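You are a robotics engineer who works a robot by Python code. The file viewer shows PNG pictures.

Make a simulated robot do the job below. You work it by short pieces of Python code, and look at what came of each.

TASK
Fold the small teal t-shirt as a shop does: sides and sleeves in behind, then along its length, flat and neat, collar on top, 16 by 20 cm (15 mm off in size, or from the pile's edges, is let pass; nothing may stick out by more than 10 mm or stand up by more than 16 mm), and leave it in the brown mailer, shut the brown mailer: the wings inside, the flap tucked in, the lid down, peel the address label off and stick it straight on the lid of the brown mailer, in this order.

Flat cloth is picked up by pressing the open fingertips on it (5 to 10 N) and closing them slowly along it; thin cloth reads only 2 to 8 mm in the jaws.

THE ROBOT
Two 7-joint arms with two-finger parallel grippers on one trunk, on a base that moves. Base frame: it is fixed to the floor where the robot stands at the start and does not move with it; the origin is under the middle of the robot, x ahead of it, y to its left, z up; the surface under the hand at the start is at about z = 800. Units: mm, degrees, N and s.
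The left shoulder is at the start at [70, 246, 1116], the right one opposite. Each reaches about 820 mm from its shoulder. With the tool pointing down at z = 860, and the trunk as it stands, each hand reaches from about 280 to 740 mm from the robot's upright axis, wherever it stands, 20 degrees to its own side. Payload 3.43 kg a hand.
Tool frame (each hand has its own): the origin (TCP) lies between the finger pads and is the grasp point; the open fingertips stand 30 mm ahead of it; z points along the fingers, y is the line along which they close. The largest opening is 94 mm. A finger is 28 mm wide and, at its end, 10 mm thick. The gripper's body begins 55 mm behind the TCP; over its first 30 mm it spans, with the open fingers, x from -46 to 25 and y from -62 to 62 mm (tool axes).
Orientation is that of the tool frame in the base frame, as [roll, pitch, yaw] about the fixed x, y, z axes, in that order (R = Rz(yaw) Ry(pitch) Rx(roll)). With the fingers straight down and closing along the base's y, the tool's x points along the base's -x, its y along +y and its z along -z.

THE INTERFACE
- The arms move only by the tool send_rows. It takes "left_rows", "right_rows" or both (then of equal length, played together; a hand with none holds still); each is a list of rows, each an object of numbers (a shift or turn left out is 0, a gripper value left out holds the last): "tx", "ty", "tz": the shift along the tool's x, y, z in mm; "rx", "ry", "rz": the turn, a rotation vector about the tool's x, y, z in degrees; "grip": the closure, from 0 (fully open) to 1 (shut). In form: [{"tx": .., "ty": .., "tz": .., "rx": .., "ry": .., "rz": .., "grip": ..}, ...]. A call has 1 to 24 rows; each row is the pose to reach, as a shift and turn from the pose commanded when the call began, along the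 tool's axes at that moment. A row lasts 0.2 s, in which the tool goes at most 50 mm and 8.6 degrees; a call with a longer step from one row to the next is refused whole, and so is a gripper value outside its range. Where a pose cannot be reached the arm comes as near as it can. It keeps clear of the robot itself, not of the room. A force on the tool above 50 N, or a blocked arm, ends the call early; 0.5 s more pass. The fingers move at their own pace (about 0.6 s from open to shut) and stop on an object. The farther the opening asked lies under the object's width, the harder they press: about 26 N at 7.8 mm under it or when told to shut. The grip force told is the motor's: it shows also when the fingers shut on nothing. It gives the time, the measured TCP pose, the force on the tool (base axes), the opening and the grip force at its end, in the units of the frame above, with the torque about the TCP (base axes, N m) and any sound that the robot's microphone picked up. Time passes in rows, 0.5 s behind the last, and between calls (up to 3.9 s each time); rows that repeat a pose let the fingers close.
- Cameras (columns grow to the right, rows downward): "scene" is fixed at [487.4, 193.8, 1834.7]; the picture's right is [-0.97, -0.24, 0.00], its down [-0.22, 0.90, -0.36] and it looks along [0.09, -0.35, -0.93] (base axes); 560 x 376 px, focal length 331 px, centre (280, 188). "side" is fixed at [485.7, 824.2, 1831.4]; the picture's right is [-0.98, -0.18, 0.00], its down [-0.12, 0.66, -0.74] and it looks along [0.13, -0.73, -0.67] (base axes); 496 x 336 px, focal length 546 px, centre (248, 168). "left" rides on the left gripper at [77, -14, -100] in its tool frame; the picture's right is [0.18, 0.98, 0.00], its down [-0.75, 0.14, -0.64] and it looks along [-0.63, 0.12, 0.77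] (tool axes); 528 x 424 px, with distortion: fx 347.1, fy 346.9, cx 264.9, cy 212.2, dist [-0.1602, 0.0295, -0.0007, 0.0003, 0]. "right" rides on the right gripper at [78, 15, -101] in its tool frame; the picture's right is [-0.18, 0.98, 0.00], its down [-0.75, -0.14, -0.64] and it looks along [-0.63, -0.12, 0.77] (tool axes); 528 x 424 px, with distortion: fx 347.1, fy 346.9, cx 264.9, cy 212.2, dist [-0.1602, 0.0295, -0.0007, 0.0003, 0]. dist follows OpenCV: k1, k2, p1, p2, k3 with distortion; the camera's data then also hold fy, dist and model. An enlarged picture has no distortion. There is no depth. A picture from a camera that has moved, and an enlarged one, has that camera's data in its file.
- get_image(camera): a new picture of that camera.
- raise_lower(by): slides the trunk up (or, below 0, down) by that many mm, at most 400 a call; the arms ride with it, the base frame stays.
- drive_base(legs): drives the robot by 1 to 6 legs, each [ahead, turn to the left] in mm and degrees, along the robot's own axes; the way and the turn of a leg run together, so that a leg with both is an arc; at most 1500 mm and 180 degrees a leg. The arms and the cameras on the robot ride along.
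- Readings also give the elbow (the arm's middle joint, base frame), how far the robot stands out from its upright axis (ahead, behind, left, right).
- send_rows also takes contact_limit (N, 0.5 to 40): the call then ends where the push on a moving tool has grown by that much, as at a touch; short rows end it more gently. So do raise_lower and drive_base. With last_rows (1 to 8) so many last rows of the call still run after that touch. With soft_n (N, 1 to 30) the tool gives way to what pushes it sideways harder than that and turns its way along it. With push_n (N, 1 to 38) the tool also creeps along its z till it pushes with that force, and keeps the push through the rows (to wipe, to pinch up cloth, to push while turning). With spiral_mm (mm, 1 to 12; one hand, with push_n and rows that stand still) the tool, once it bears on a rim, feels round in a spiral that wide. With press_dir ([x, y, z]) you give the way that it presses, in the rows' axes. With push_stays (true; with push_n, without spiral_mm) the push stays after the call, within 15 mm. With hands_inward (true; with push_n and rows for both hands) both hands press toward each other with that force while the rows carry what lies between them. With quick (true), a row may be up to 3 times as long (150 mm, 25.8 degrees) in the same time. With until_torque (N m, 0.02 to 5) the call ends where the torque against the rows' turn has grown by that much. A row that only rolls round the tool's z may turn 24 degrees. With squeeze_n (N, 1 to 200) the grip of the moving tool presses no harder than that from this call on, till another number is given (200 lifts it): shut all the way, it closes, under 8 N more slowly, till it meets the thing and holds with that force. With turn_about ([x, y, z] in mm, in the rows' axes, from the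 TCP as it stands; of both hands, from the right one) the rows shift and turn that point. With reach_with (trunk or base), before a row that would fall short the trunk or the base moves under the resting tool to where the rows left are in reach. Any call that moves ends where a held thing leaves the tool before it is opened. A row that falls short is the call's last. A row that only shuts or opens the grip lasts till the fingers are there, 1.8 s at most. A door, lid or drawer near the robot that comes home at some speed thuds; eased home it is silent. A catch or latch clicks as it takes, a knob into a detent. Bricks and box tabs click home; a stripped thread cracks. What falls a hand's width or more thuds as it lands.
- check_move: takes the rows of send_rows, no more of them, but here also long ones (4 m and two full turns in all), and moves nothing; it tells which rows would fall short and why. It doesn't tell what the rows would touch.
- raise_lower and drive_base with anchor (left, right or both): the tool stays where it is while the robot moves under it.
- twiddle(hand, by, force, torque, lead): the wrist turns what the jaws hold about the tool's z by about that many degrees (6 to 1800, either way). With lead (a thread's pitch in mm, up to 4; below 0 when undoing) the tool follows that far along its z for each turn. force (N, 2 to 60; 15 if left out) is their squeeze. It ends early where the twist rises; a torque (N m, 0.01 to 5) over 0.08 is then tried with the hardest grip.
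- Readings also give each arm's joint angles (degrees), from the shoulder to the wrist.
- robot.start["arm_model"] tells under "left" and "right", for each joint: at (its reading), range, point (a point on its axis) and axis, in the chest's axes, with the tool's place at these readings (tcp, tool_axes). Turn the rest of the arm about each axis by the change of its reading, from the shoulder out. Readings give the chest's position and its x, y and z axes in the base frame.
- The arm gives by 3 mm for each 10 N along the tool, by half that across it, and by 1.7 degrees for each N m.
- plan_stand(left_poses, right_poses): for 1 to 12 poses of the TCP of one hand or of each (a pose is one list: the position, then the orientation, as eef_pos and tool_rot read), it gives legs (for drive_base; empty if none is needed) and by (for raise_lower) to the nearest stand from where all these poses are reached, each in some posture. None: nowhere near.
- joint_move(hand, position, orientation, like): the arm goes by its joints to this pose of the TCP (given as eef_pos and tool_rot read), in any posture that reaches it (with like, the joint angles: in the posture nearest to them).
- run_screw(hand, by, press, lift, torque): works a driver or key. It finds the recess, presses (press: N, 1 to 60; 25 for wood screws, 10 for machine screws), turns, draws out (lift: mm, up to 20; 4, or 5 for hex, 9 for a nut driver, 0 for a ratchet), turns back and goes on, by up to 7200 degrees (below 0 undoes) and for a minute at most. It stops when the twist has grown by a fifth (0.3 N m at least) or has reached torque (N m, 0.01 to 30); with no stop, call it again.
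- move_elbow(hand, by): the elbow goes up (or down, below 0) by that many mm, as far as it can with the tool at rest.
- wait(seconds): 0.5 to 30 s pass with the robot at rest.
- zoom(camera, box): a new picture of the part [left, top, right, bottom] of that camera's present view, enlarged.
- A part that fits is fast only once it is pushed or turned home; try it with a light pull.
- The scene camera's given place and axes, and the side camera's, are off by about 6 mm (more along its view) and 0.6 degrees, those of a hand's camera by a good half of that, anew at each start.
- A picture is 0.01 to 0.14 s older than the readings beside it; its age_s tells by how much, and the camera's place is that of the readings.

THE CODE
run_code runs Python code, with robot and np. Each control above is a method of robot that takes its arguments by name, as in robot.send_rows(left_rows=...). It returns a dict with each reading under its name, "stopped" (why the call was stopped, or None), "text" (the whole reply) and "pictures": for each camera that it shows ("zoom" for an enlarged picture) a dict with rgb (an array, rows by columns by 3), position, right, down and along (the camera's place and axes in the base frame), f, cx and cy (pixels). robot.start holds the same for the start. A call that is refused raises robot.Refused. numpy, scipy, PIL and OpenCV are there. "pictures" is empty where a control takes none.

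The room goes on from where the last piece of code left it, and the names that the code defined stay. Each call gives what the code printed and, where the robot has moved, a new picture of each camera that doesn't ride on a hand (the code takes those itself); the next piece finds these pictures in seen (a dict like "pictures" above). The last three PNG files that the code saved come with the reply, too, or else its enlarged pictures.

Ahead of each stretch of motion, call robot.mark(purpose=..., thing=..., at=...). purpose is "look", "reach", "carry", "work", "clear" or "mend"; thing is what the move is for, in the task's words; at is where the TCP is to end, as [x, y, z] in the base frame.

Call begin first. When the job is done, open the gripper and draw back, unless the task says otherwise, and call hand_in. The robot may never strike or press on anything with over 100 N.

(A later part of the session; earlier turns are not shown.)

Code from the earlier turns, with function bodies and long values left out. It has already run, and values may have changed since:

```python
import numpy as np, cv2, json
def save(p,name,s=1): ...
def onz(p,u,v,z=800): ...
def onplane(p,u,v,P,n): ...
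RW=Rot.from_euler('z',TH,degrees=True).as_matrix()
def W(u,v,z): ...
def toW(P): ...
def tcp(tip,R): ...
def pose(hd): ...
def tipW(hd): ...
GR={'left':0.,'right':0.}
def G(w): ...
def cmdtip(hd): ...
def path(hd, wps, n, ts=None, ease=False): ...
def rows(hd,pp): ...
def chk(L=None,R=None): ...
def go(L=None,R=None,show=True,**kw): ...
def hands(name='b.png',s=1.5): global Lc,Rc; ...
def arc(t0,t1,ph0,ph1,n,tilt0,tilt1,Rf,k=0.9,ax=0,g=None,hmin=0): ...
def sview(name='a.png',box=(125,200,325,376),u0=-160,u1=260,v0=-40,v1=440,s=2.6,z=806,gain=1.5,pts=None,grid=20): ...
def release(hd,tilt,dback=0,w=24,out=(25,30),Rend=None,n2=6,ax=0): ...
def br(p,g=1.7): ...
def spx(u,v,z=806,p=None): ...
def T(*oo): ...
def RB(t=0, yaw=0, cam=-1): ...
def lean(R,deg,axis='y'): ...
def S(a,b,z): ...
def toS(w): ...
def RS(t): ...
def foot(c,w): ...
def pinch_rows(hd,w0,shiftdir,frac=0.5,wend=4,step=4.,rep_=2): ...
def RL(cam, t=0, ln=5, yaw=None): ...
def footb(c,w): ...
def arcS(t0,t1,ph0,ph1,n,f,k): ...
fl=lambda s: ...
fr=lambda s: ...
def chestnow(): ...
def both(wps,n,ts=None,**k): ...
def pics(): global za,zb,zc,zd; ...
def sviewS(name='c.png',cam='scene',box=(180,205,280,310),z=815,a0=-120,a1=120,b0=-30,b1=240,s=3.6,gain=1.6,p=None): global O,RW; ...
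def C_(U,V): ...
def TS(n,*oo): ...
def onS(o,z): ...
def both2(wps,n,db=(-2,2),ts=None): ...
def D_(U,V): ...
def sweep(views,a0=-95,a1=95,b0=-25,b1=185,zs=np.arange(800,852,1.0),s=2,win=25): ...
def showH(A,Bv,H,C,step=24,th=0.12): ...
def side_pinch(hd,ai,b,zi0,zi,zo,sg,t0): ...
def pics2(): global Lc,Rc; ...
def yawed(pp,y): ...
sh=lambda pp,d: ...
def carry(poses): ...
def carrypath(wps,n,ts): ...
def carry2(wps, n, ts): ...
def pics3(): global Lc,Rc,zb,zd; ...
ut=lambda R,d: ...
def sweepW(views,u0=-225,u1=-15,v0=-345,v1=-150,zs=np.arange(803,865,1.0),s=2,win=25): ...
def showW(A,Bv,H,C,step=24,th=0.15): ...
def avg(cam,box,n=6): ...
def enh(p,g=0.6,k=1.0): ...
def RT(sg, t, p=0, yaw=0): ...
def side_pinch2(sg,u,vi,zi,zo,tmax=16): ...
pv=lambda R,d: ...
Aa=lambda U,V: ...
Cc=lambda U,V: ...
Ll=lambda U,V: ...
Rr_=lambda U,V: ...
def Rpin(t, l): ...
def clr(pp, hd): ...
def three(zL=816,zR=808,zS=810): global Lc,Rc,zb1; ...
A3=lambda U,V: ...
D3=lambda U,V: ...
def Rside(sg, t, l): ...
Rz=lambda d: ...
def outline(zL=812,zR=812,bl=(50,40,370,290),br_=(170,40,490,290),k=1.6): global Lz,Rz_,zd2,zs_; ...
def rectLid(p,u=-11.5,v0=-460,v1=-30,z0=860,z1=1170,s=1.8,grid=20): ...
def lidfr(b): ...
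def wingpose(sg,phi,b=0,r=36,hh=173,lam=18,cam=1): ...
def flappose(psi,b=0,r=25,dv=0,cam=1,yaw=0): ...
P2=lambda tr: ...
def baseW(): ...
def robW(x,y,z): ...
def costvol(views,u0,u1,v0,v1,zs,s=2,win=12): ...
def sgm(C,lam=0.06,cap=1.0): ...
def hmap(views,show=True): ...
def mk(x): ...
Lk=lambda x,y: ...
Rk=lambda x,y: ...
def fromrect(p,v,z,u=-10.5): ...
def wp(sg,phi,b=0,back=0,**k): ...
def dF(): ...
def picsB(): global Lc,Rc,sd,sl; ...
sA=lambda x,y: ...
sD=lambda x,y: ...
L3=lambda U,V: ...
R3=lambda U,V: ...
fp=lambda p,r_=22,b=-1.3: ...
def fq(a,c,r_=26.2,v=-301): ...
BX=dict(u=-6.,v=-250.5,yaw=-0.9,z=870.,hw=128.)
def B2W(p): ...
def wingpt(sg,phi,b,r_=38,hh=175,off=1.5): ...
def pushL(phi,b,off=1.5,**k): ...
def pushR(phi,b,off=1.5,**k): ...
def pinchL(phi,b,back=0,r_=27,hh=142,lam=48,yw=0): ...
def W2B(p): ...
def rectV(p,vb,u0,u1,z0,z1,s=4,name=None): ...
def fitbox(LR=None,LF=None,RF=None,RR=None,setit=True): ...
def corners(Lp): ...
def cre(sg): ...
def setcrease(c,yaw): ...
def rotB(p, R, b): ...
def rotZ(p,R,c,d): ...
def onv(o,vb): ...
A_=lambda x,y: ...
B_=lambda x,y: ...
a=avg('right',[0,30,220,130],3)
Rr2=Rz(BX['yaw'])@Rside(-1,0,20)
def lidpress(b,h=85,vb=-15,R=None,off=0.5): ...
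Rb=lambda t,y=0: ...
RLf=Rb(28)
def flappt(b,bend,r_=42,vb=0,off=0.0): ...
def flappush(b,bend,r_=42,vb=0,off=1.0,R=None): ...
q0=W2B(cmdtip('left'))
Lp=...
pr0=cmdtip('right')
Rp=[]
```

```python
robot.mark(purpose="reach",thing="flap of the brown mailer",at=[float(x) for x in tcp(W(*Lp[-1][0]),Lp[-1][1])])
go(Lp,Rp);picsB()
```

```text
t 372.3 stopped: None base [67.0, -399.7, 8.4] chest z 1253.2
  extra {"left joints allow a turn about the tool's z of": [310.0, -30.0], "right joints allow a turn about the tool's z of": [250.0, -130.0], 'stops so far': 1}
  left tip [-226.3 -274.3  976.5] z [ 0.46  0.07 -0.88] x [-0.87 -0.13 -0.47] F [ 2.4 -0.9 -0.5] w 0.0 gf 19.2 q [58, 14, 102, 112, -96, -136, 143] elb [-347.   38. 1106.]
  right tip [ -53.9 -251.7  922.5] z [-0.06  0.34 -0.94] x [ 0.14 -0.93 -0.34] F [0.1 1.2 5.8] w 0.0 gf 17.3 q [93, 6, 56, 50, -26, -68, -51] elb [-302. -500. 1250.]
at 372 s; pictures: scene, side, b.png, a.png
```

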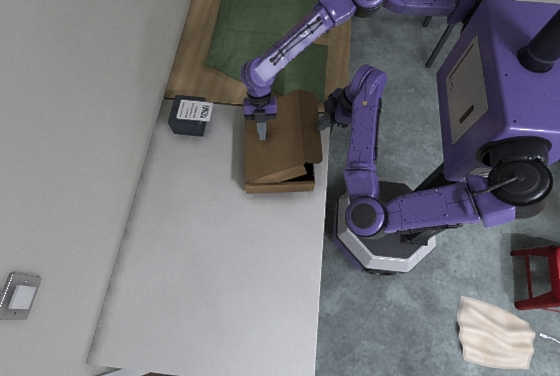

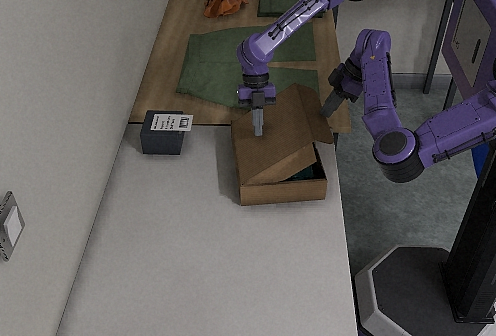

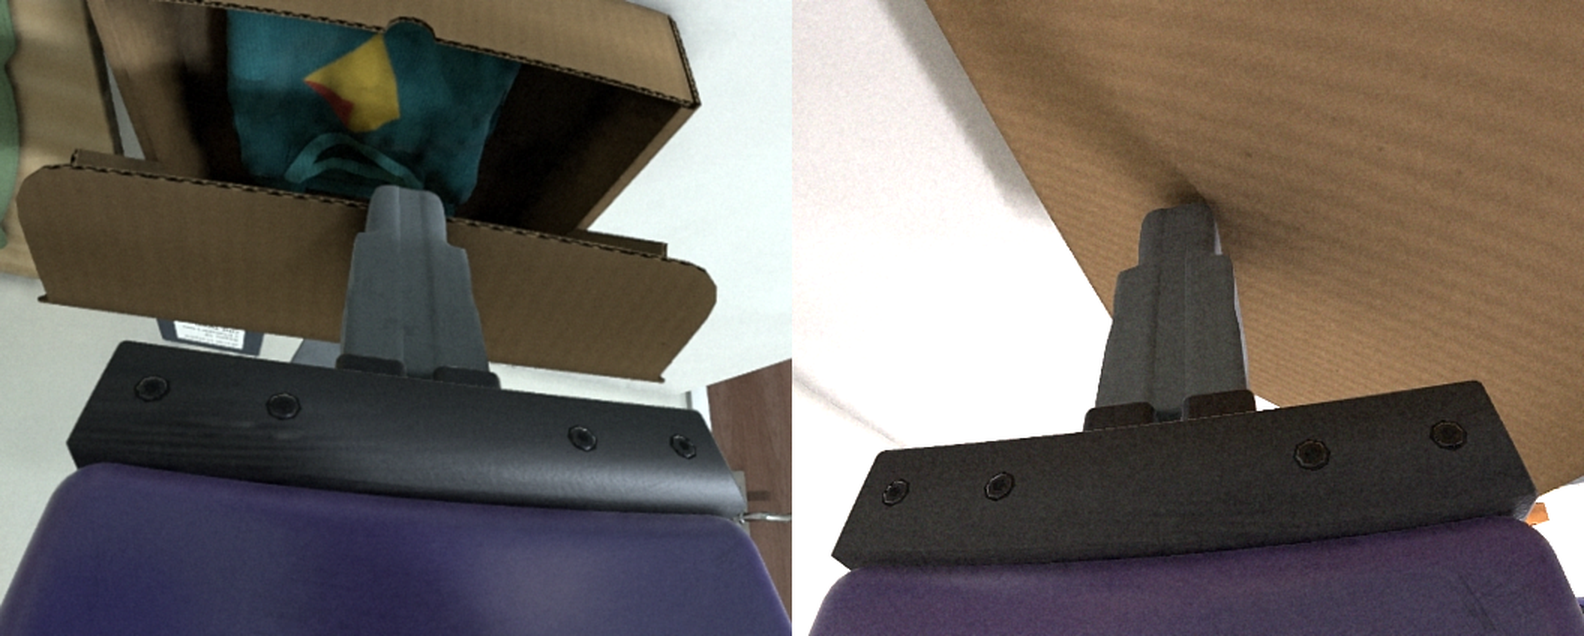

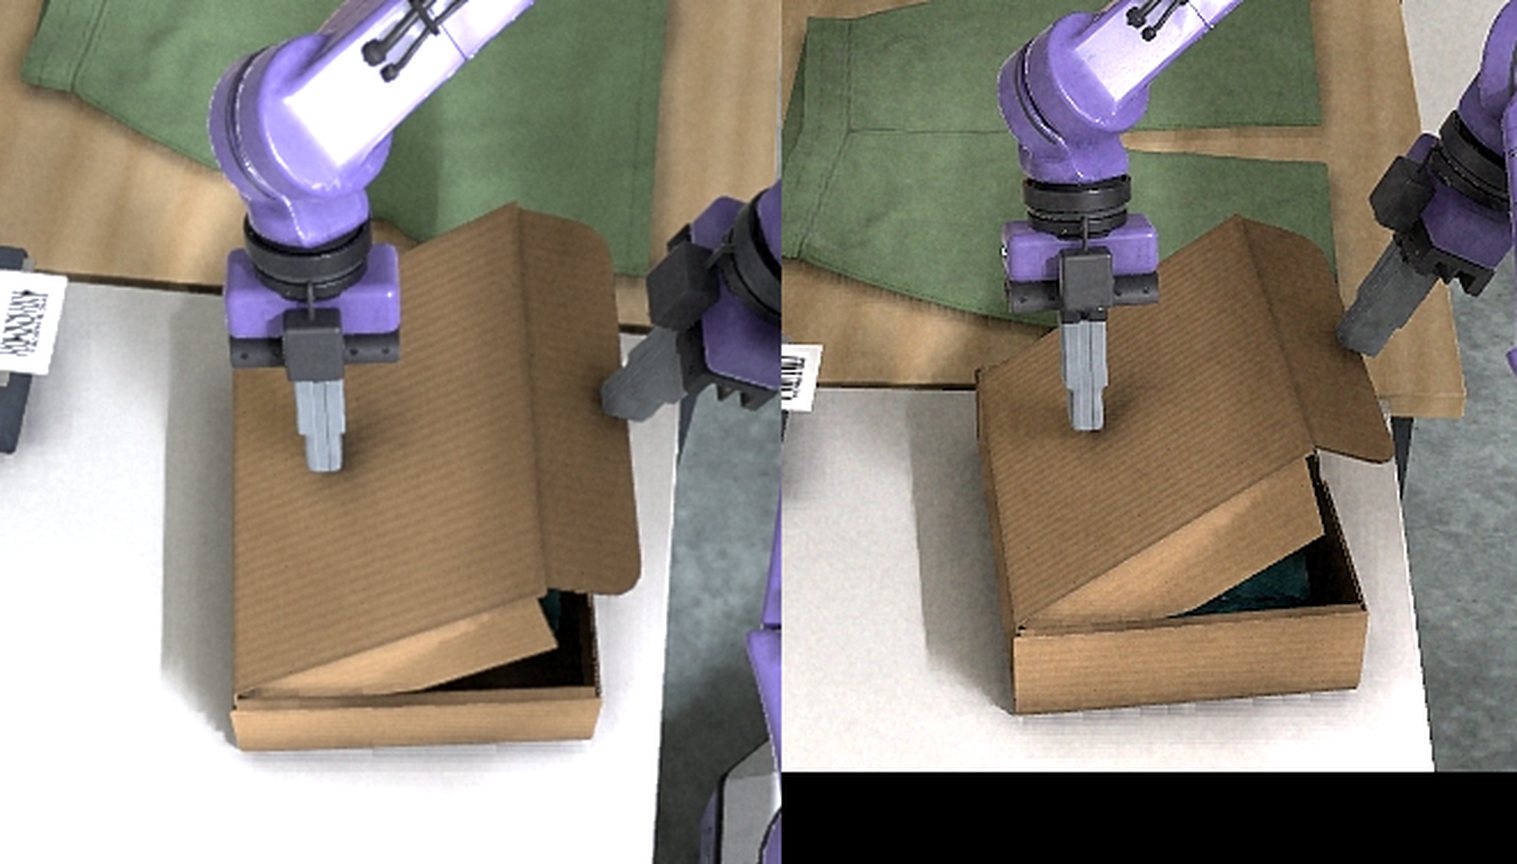

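```python
fitbox(LR=[sD(1014,638),sA(231,711)],LF=[sD(1367,609),sA(601,696)],RR=[sD(977,370)])
for nm,oo in [('lid top L',(sA(547,594),sD(1314,452),L3(663,381))),('lid top R',(sA(517,202),sD(1238,214),L3(39,299))),('wing corner L',(sA(558,647),sD(1324,538),L3(667,245))),('front wall L corner',(sA(601,696),sD(1367,609),L3(699,105)))]:
    q=W2B(T(*oo));print(nm,q.round(1),'beta',np.degrees(np.arctan2(-q[0],q[2]-870)).round(1),np.hypot(q[0],q[2]-870).round(1))
def onu(o,ub): return W2B(toW(onplane(*o,W(*B2W([ub,0,900])),RW@Rz(BX['yaw'])@np.array([1.,0,0])))).round(1)
print('front wall top',[W2B(toW(onz(*L3(*q),871.5))).round(1).tolist() for q in[(699,105),(560,68),(437,40),(385,31),(250,5)]])
print('notch',onu(L3(412,16),-222))
for ub in(-234,-238,-242): print('flap tip',[onu(L3(*q),ub).tolist() for q in[(100,168),(340,200),(470,222),(660,256)]])
print('wing corner R',[onv(L3(74,151),vb).tolist() for vb in(-130,-135,-140)])
a=avg('left',[0,60,160,220],3);b=avg('left',[370,40,528,270],3)
save(np.hstack([br(a,2.4),br(b,2.4)]),'a.png',1.8)
```

```text
box [   5.8 -240.9] 8.6 res [[-0.5, -0.6], [0.3, 0.2], [-0.6, 0.4], [-0.6, 0.9], [1.4, -1.0]]
[-191.5 -141.2  994.9] [0.8, 0.7, 1.3]
lid top L [-180.2  128.   994.9] beta 55.3 219.3
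[-153.4 -394.9  996. ] [0.7, 0.3, 0.4]
lid top R [-180.4 -128.5  996. ] beta 55.1 220.1
[-202.2 -138.4  931.3] [1.5, 2.1, 2.2]
wing corner L [-190.3  132.4  931.3] beta 72.1 200.0
[-234.1 -136.6  872.1] [0.4, 0.6, 0.8]
front wall L corner [-221.6  138.9  872.1] beta 89.5 221.6
front wall top [[-220.3, 139.1, 871.5], [-220.1, 67.3, 871.5], [-220.6, 11.6, 871.5], [-220.2, -10.7, 871.5], [-222.7, -67.5, 871.5]]
notch [-2.220e+02 -2.000e-01  8.606e+02]
flap tip [[-234.0, -91.7, 970.0], [-234.0, -17.2, 969.9], [-234.0, 23.5, 970.4], [-234.0, 91.0, 970.3]]
flap tip [[-238.0, -89.4, 972.8], [-238.0, -17.1, 972.7], [-238.0, 22.4, 973.1], [-238.0, 87.9, 973.0]]
flap tip [[-242.0, -87.0, 975.5], [-242.0, -17.0, 975.4], [-242.0, 21.3, 975.9], [-242.0, 84.7, 975.7]]
wing corner R [[-192.5, -130.0, 934.7], [-185.0, -135.0, 929.2], [-177.6, -140.0, 923.8]]
at 372 s; pictures: a.png
```

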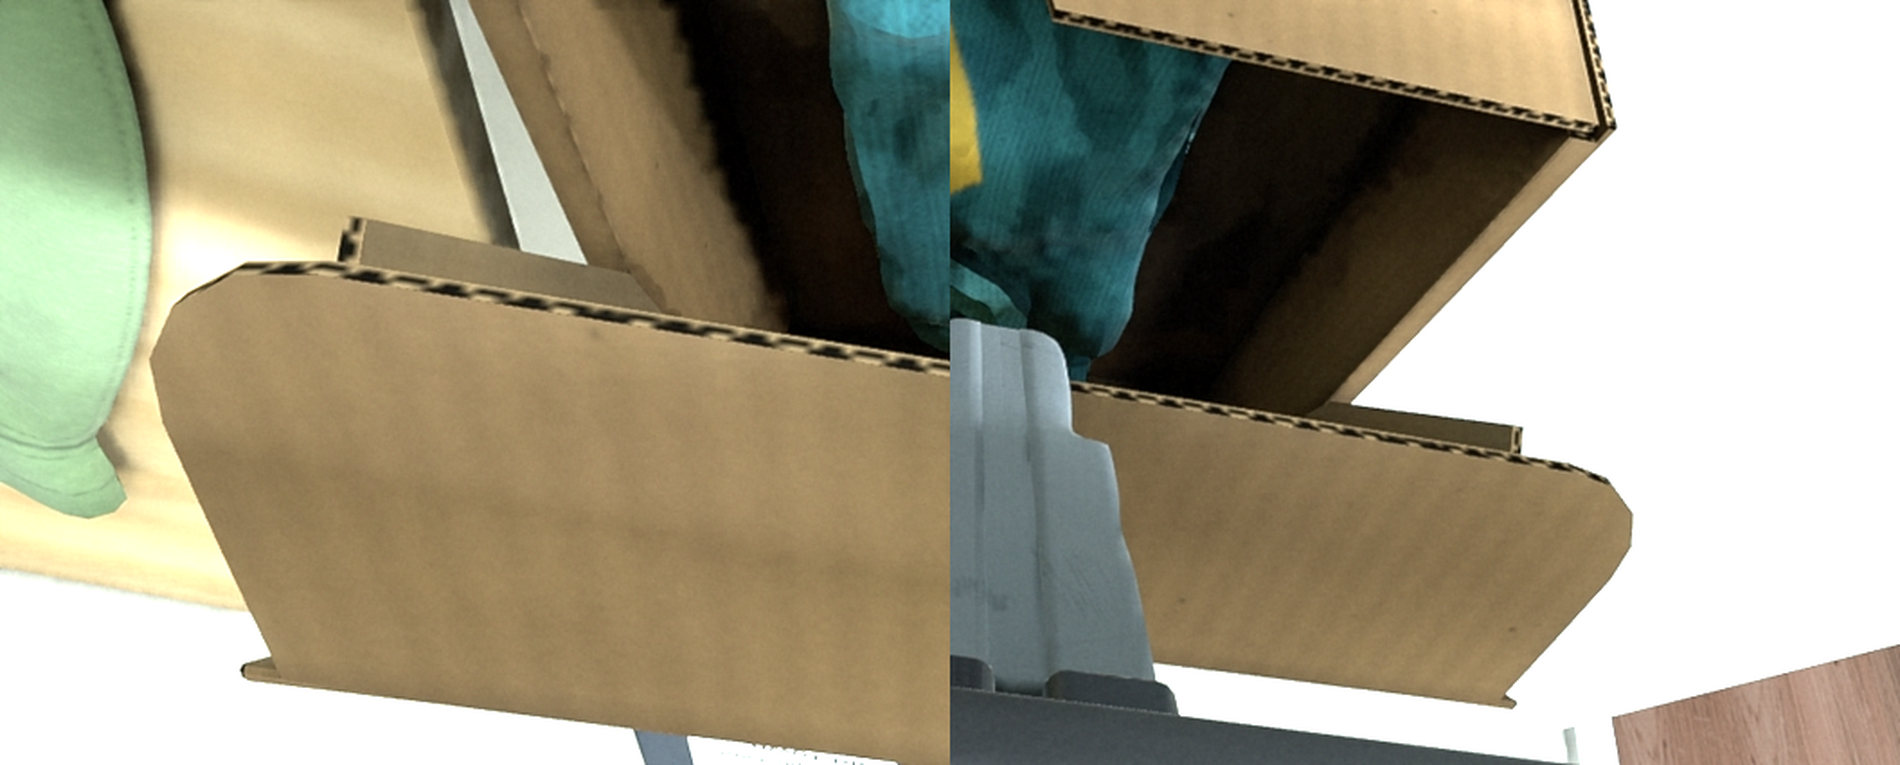

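```python
def flappt(b,bend,r_=42,vb=0,off=0.0):
    bb=np.radians(b);g=np.radians(b+bend)
    return B2W([-219.5*np.sin(bb)-r_*np.sin(g)+off*np.cos(g),vb,870+219.5*np.cos(bb)+r_*np.cos(g)+off*np.sin(g)])
pr0=cmdtip('right');cR=pr0+9*(RW.T@Rr2)[:,1]*np.sign(-(RW.T@Rr2)[0,1])+12.5*(RW.T@Rr2)[:,0]
print(W2B(cR),W2B(cmdtip('left')))
seq=[(55.2,61),(55.5,68),(56,76),(57,85),(58.5,93),(60.5,100),(62.5,104),(64.5,106),(66.5,106),(69,106)]
Lp=[(flappush(b_,bd,r_=41,vb=1,off=0.5),RLf,1.0) for b_,bd in seq]
Rp=[(rotB(cR,None,b_-55.2)[0]-(cR-pr0),Rr2,1.0) for b_,bd in seq]
print([W2B(t).round(0).tolist() for t,_,_ in Lp]);print([W2B(t).round(0).tolist() for t,_,_ in Rp])
robot.mark(purpose="work",thing="flap of the brown mailer",at=[float(x) for x in tcp(W(*Lp[-1][0]),Lp[-1][1])])
if chk(Lp,Rp):
    go(Lp,Rp);picsB()
```

```text
[-69.73847398 -14.17553944 915.89118556] [-233.81843875    1.00202861  976.64545451]
[[-229.0, 1.0, 972.0], [-227.0, 1.0, 966.0], [-224.0, 1.0, 960.0], [-221.0, 1.0, 951.0], [-219.0, 1.0, 943.0], [-217.0, 1.0, 934.0], [-216.0, 1.0, 926.0], [-217.0, 1.0, 918.0], [-219.0, 1.0, 911.0], [-220.0, 1.0, 902.0]]
[[-61.0, -2.0, 920.0], [-61.0, -2.0, 920.0], [-61.0, -2.0, 919.0], [-62.0, -2.0, 918.0], [-63.0, -2.0, 916.0], [-65.0, -2.0, 914.0], [-66.0, -2.0, 911.0], [-67.0, -2.0, 908.0], [-68.0, -2.0, 906.0], [-70.0, -2.0, 902.0]]
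every row is in reach
t 374.8 stopped: None base [67.1, -399.7, 8.4] chest z 1253.5
  extra {"left joints allow a turn about the tool's z of": [310.0, -80.0], "right joints allow a turn about the tool's z of": [250.0, -130.0], 'stops so far': 1}
  left tip [-213.8 -273.3  902.4] z [ 0.46  0.07 -0.88] x [-0.87 -0.13 -0.47] F [-1.4 -1.3  0.1] w 0.0 gf 18.1 q [54, 15, 96, 105, -113, -119, 132] elb [-362.   43. 1085.]
  right tip [ -61.6 -253.3  904.2] z [-0.05  0.34 -0.94] x [ 0.14 -0.93 -0.34] F [ 3.4 -0.7  4.3] w 0.0 gf 18.0 q [92, 6, 55, 53, -27, -65, -52] elb [-302. -504. 1246.]
at 375 s; pictures: scene, side, b.png, a.png
```

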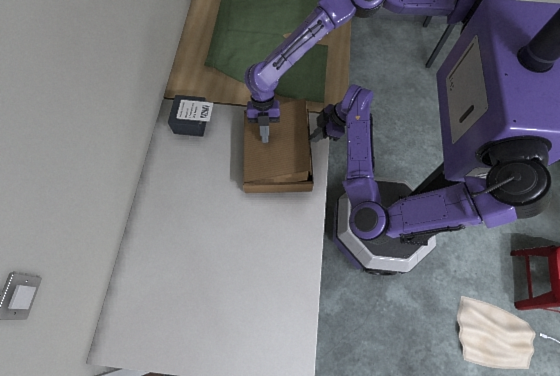

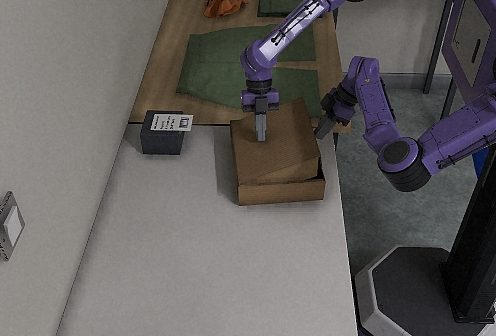

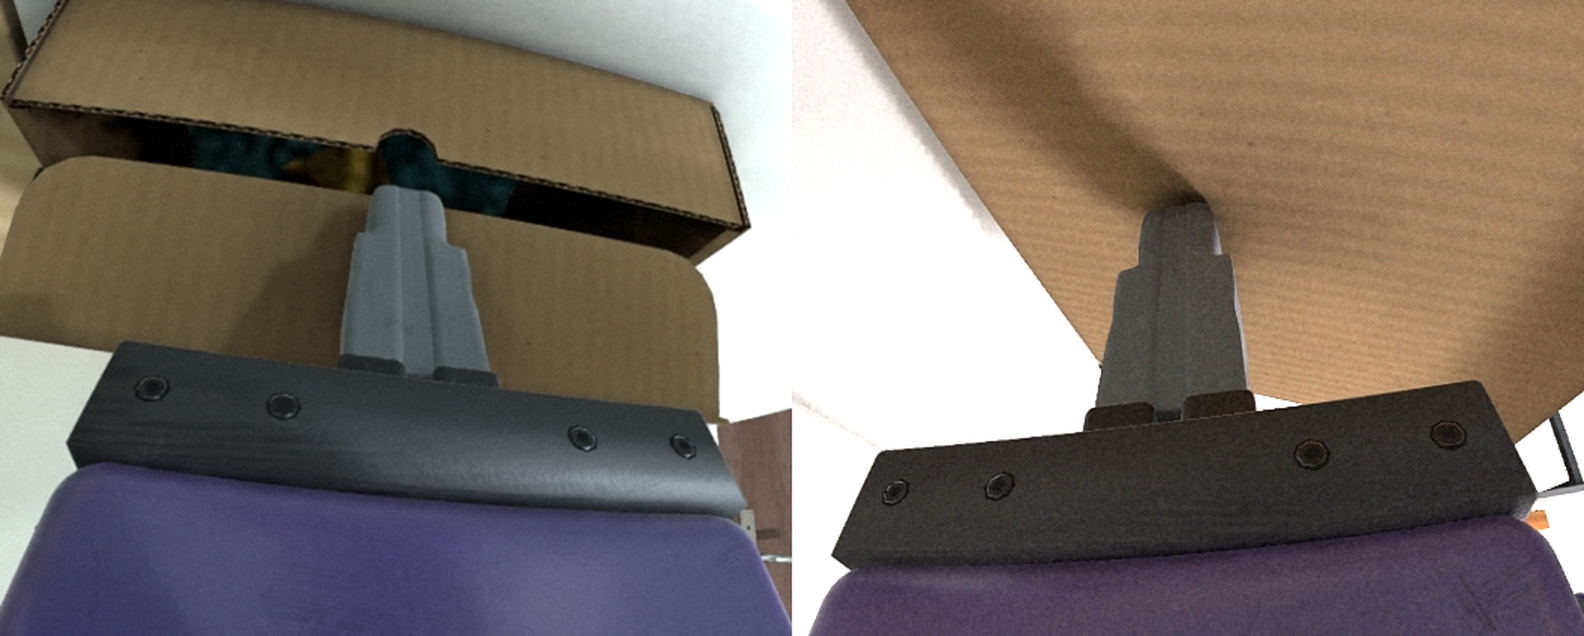

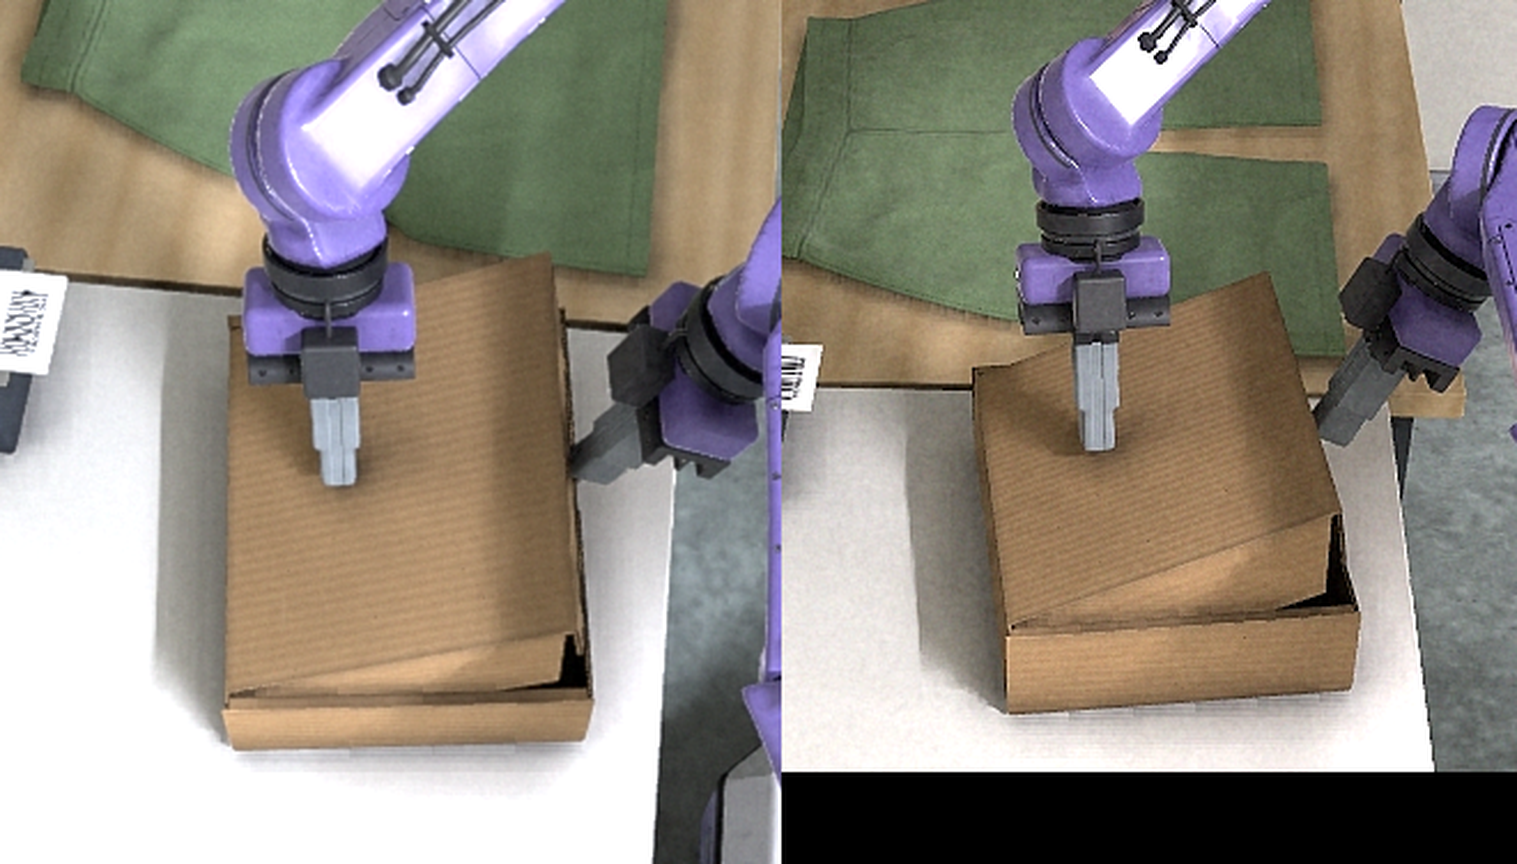

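```python
Bold=dict(BX)
fitbox(LR=[sD(1006,637),sA(223,711)],LF=[sD(1359,612),sA(594,699),L3(750,228)],RR=[sD(973,368),sA(228,316)],RF=[L3(2,98)])
for nm,oo in [('lid top L',(sA(574,631),sD(1341,512),L3(729,422))),('lid top R',(sA(548,253),sD(1269,272))),('front wall L corner',(sA(594,699),sD(1359,612),L3(750,228)))]:
    q=W2B(T(*oo));print(nm,q.round(1),'beta',np.degrees(np.arctan2(-q[0],q[2]-870)).round(1),np.hypot(q[0],q[2]-870).round(1))
print('front wall top inner',[W2B(toW(onz(*L3(*q),871.5))).round(1).tolist() for q in[(735,229),(600,198),(440,165),(375,153),(200,126),(20,107)]])
for ub in(-210,-215,-220): print('flap tip',[onu(L3(*q),ub).tolist() for q in[(100,156),(340,191),(480,214),(660,249)]])
print('left front edge',W2B(tipW('left')-13*(RW.T@pose('left')[1])[:,0]))
a=avg('side',[295,150,345,200],3);b=avg('scene',[295,150,330,195],3)
save(np.hstack([br(a,2.0)[:336],br(b,2.0)[:336]]),'a.png',2.2)
```

```text
box [   9.3 -242. ] 7.8 res [[-0.2, -0.7], [0.9, -1.2], [-0.9, -0.4], [0.3, 0.6], [-0.7, 1.4], [0.4, -0.9], [0.0, -0.2], [0.2, 1.5]]
[-211.4 -143.6  945.6] [0.4, 0.6, 0.2]
lid top L [-205.3  127.5  945.6] beta 69.8 218.8
[-176.6 -398.   947. ] [0.9, 0.9]
lid top R [-205.3 -129.3  947. ] beta 69.4 219.3
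[-229.7 -134.8  871. ] [0.8, 0.5, 0.6]
front wall L corner [-222.1  138.7  871. ] beta 89.7 222.1
front wall top inner [[-219.2, 132.8, 871.5], [-219.2, 72.0, 871.5], [-219.7, 11.9, 871.5], [-219.9, -10.5, 871.5], [-220.0, -69.0, 871.5], [-219.0, -133.5, 871.5]]
flap tip [[-210.0, -103.3, 881.5], [-210.0, -20.1, 882.0], [-210.0, 29.3, 881.7], [-210.0, 102.1, 881.8]]
flap tip [[-215.0, -100.4, 885.1], [-215.0, -20.0, 885.5], [-215.0, 27.7, 885.3], [-215.0, 98.0, 885.4]]
flap tip [[-220.0, -97.5, 888.7], [-220.0, -19.9, 889.1], [-220.0, 26.1, 888.9], [-220.0, 94.0, 889.0]]
left front edge [-2.13737080e+02 -5.37534401e-01  9.08470280e+02]
at 375 s; pictures: none, as the robot has not moved
```

```python
pr0=cmdtip('right');cR=pr0+9*(RW.T@Rr2)[:,1]*np.sign(-(RW.T@Rr2)[0,1])+12.5*(RW.T@Rr2)[:,0]
seq=[(69.7,102),(70.2,106),(71.5,107.5),(73.5,107.5),(75.7,106),(78,104)]
Lp=[(flappush(b_,bd,r_=38,vb=0,off=0),RLf,1.0) for b_,bd in seq]
Rp=[(rotB(cR,None,b_-69.6)[0]-(cR-pr0),Rr2,1.0) for b_,bd in seq]
print(W2B(cmdtip('left')).round(1),[W2B(t).round(0).tolist() for t,_,_ in Lp]);print([W2B(t).round(0).tolist() for t,_,_ in Rp])
if chk(Lp,Rp):
    go(Lp,Rp);picsB()
```

```text
[-2.238e+02 -3.000e-01  9.018e+02] [[-223.0, -0.0, 902.0], [-221.0, -0.0, 900.0], [-220.0, -0.0, 896.0], [-221.0, -0.0, 888.0], [-223.0, -0.0, 880.0], [-225.0, -0.0, 872.0]]
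[[-73.0, -2.0, 902.0], [-73.0, -2.0, 901.0], [-74.0, -2.0, 899.0], [-75.0, -2.0, 897.0], [-75.0, -2.0, 893.0], [-76.0, -2.0, 890.0]]
every row is in reach
t 376.4 stopped: None base [67.0, -399.7, 8.4] chest z 1253.3
  extra {"left joints allow a turn about the tool's z of": [310.0, -80.0], "right joints allow a turn about the tool's z of": [250.0, -130.0], 'stops so far': 1}
  left tip [-214.9 -272.9  871.5] z [ 0.46  0.07 -0.88] x [-0.88 -0.13 -0.47] F [-2.  -1.5  0.5] w 0.0 gf 17.9 q [52, 15, 94, 102, -118, -114, 130] elb [-367.   43. 1077.]
  right tip [ -65.  -253.7  892.5] z [-0.05  0.34 -0.94] x [ 0.14 -0.93 -0.34] F [ 3.  -0.4  4.9] w 0.0 gf 17.4 q [91, 6, 54, 53, -28, -63, -52] elb [-303. -504. 1240.]
at 376 s; pictures: scene, side, b.png, a.png
```

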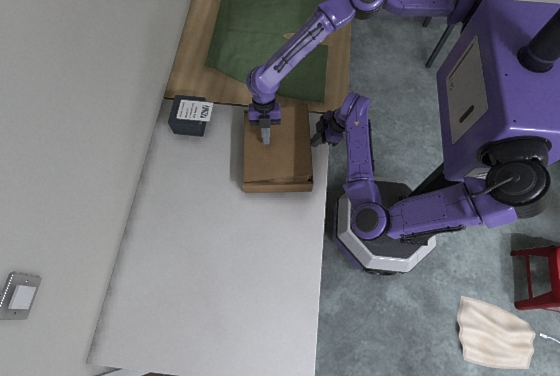

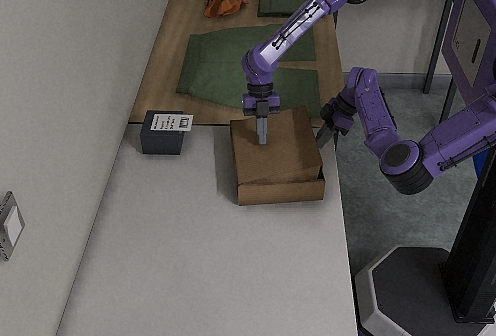

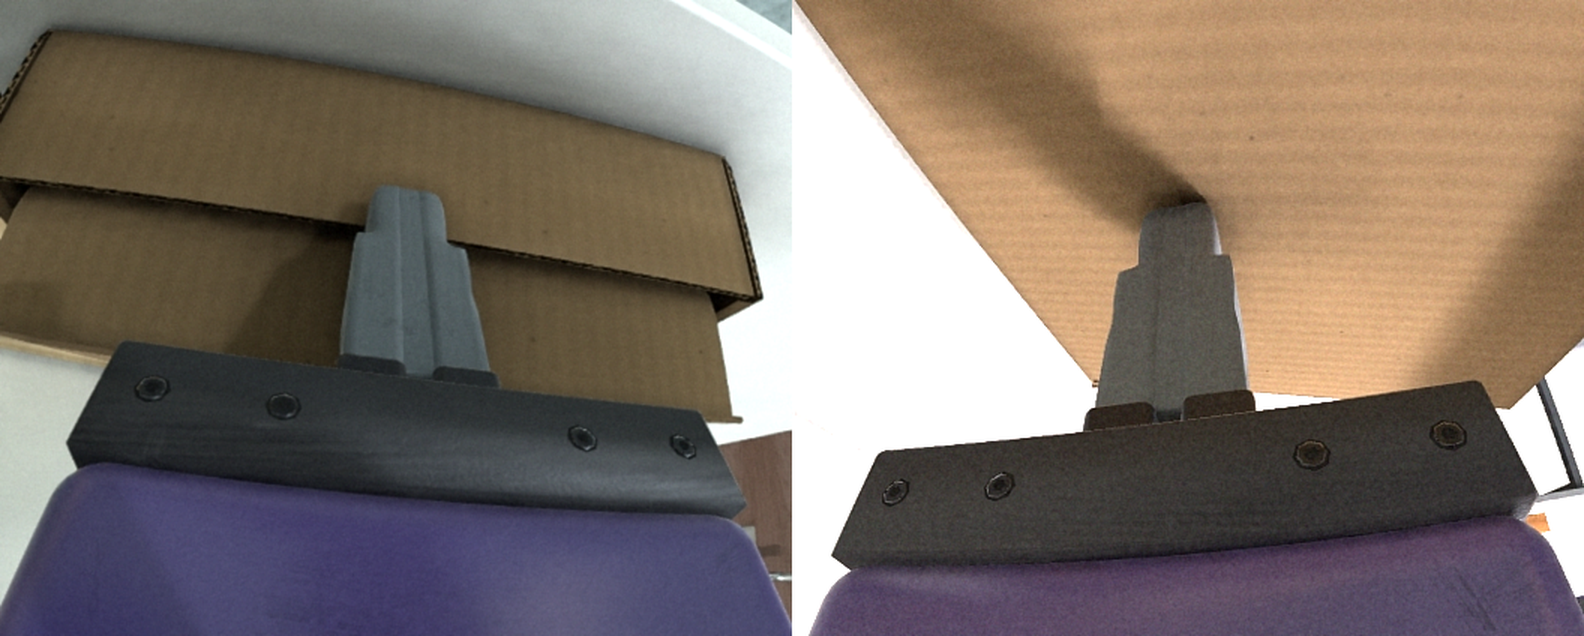

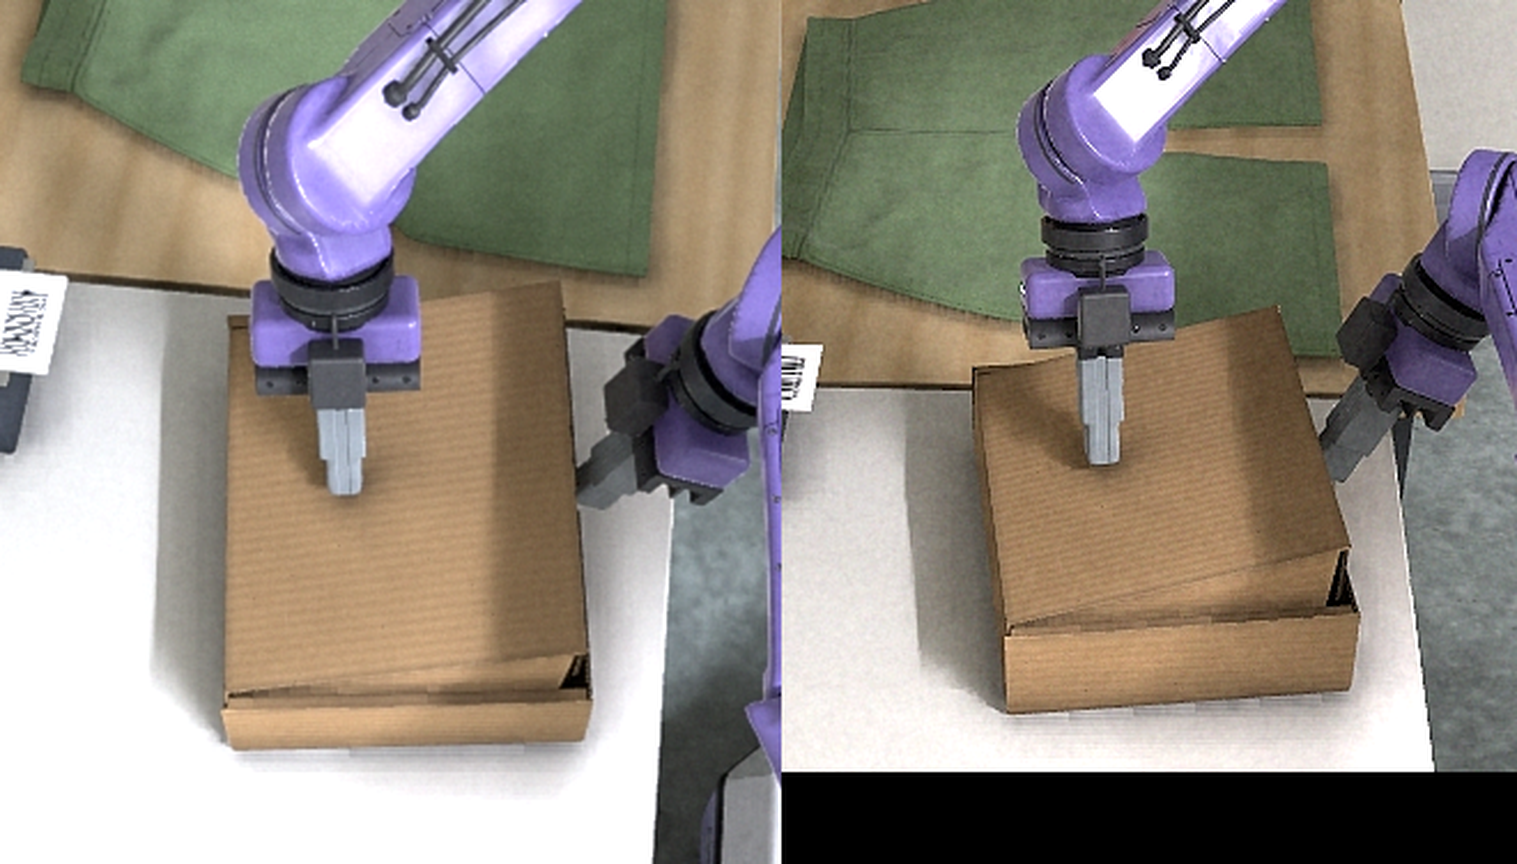

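```python
xl=(RW.T@RLf)[:,0]
def lidL(b,h=202,off=0):
    b=np.radians(b);return B2W([-h*np.sin(b),0,870+h*np.cos(b)+off])-12.8*xl
Lp=path('left',[(B2W([-231,0,886]),None,None),(B2W([-233,0,916]),None,None),(B2W([-214,0,935]),None,None),(lidL(78,off=7),None,None)],7,ts=[2,3.5,5,7])
print([W2B(t).round(0).tolist() for t,_,_ in Lp])
robot.mark(purpose="work",thing="lid of the brown mailer",at=[float(x) for x in tcp(W(*lidL(89.5)),RLf)])
if chk(Lp):
    go(Lp)
    Lp=[(lidL(b_),RLf,1.0) for b_ in(78,80,82,84,86,87.5,88.7,89.6)]
    go(Lp,contact_limit=12);picsB()
```

```text
[[-228.0, -0.0, 876.0], [-231.0, -0.0, 886.0], [-233.0, 0.0, 906.0], [-230.0, -0.0, 924.0], [-214.0, 0.0, 935.0], [-200.0, 0.0, 934.0], [-186.0, 0.0, 925.0]]
every row is in reach
t 378.4 stopped: None base [67.0, -399.7, 8.4] chest z 1253.0
  extra {"left joints allow a turn about the tool's z of": [300.0, -70.0], 'stops so far': 1}
  left tip [-175.2 -267.4  925.4] z [ 0.46  0.07 -0.88] x [-0.87 -0.13 -0.47] F [ 1.2 -0.5 -0.4] w 0.0 gf 18.4 q [56, 15, 101, 101, -111, -118, 126] elb [-354.   43. 1096.]
  right tip [ -65.1 -253.7  891.8] z [-0.05  0.34 -0.94] x [ 0.14 -0.93 -0.34] F [ 2.2 -1.1  4.3] w 0.0 gf 18.1 q [91, 6, 54, 53, -28, -64, -52] elb [-303. -504. 1240.]
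t 380.8 stopped: None base [67.1, -399.7, 8.4] chest z 1253.9
  extra {"left joints allow a turn about the tool's z of": [310.0, -80.0], 'stops so far': 1}
  left tip [-179.2 -268.4  878.5] z [ 0.47  0.07 -0.88] x [-0.87 -0.13 -0.47] F [ 2.7 -0.5  2.4] w 0.0 gf 18.6 q [53, 15, 97, 97, -118, -110, 124] elb [-363.   41. 1084.]
  right tip [ -66.  -253.8  890.2] z [-0.05  0.34 -0.94] x [ 0.14 -0.93 -0.34] F [ 0.5 -0.9  0.9] w 0.0 gf 17.7 q [90, 6, 54, 52, -28, -63, -52] elb [-303. -503. 1239.]
at 381 s; pictures: scene, side, b.png, a.png
```

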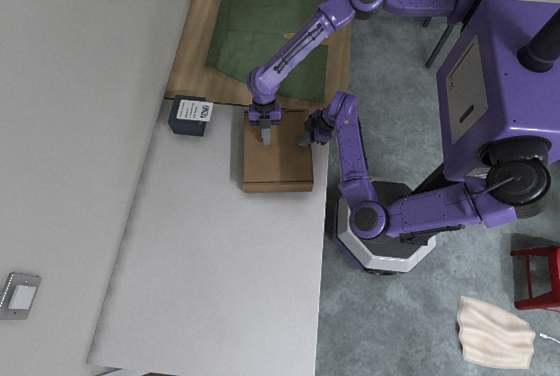

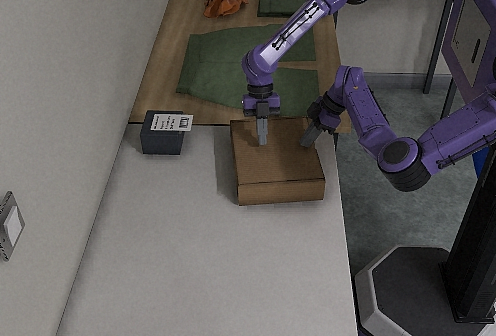

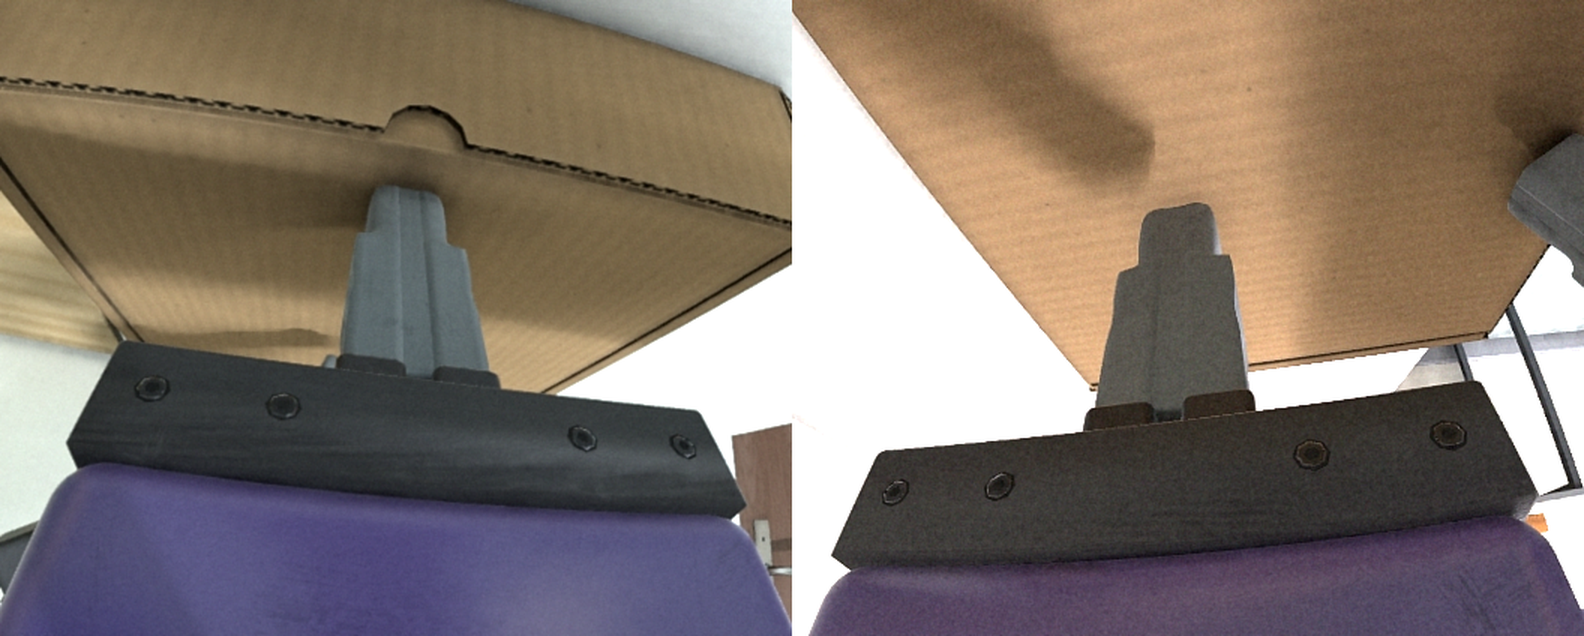

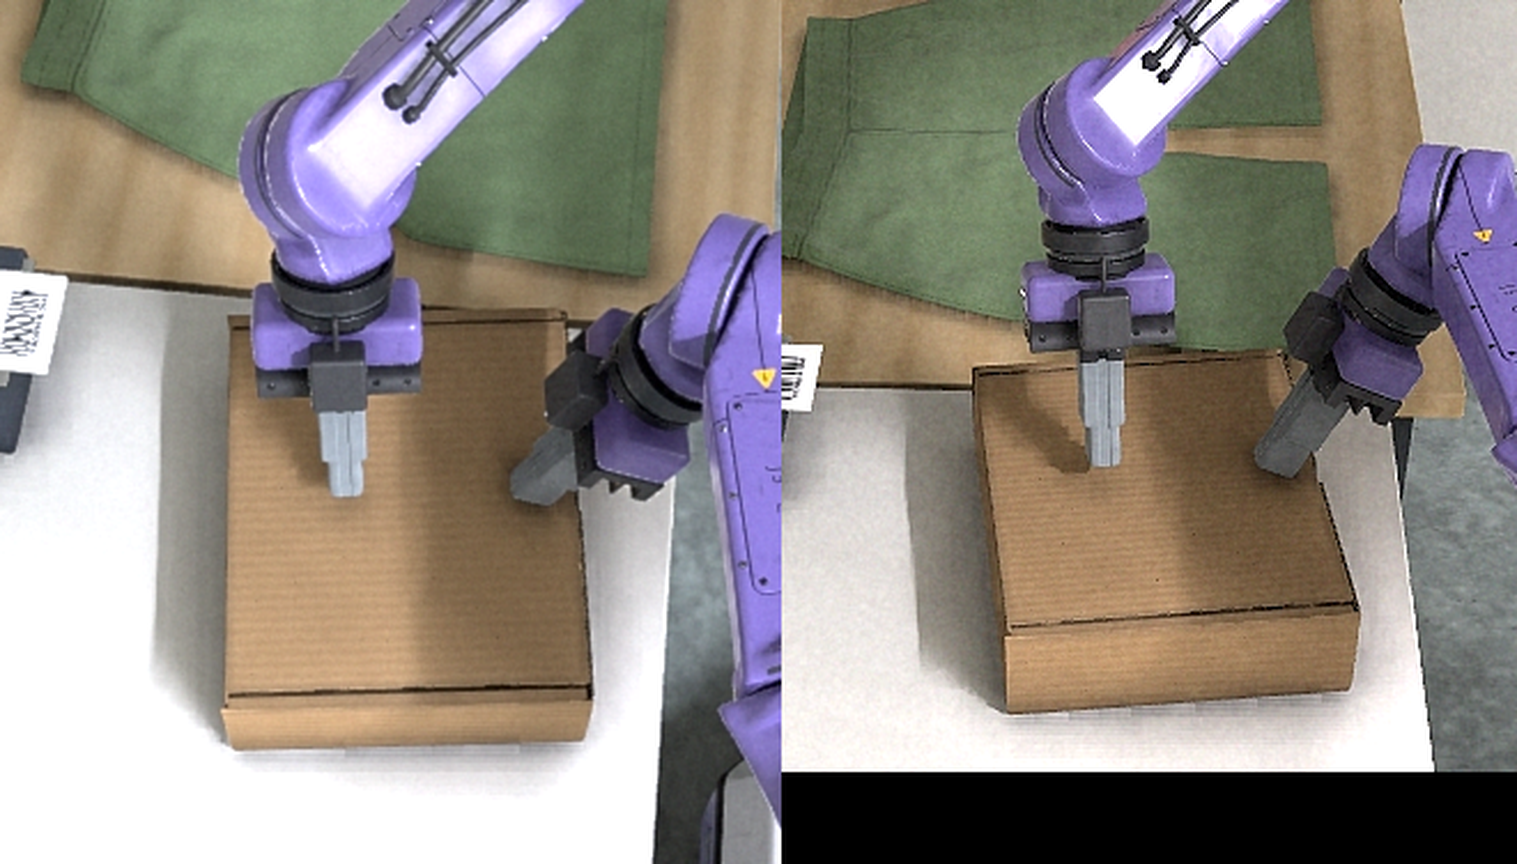

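```python
a=avg('left',[200,50,380,130],3);save(br(a,1.8),'c.png',2.2)
b=avg('side',[290,165,335,205],3);save(br(b,1.8),'d.png',2.2)
print(W2B(tipW('left')+12.8*xl))
```

```text
[-2.01625483e+02 -7.00129224e-01  8.72526998e+02]
at 381 s; pictures: c.png, d.png
```

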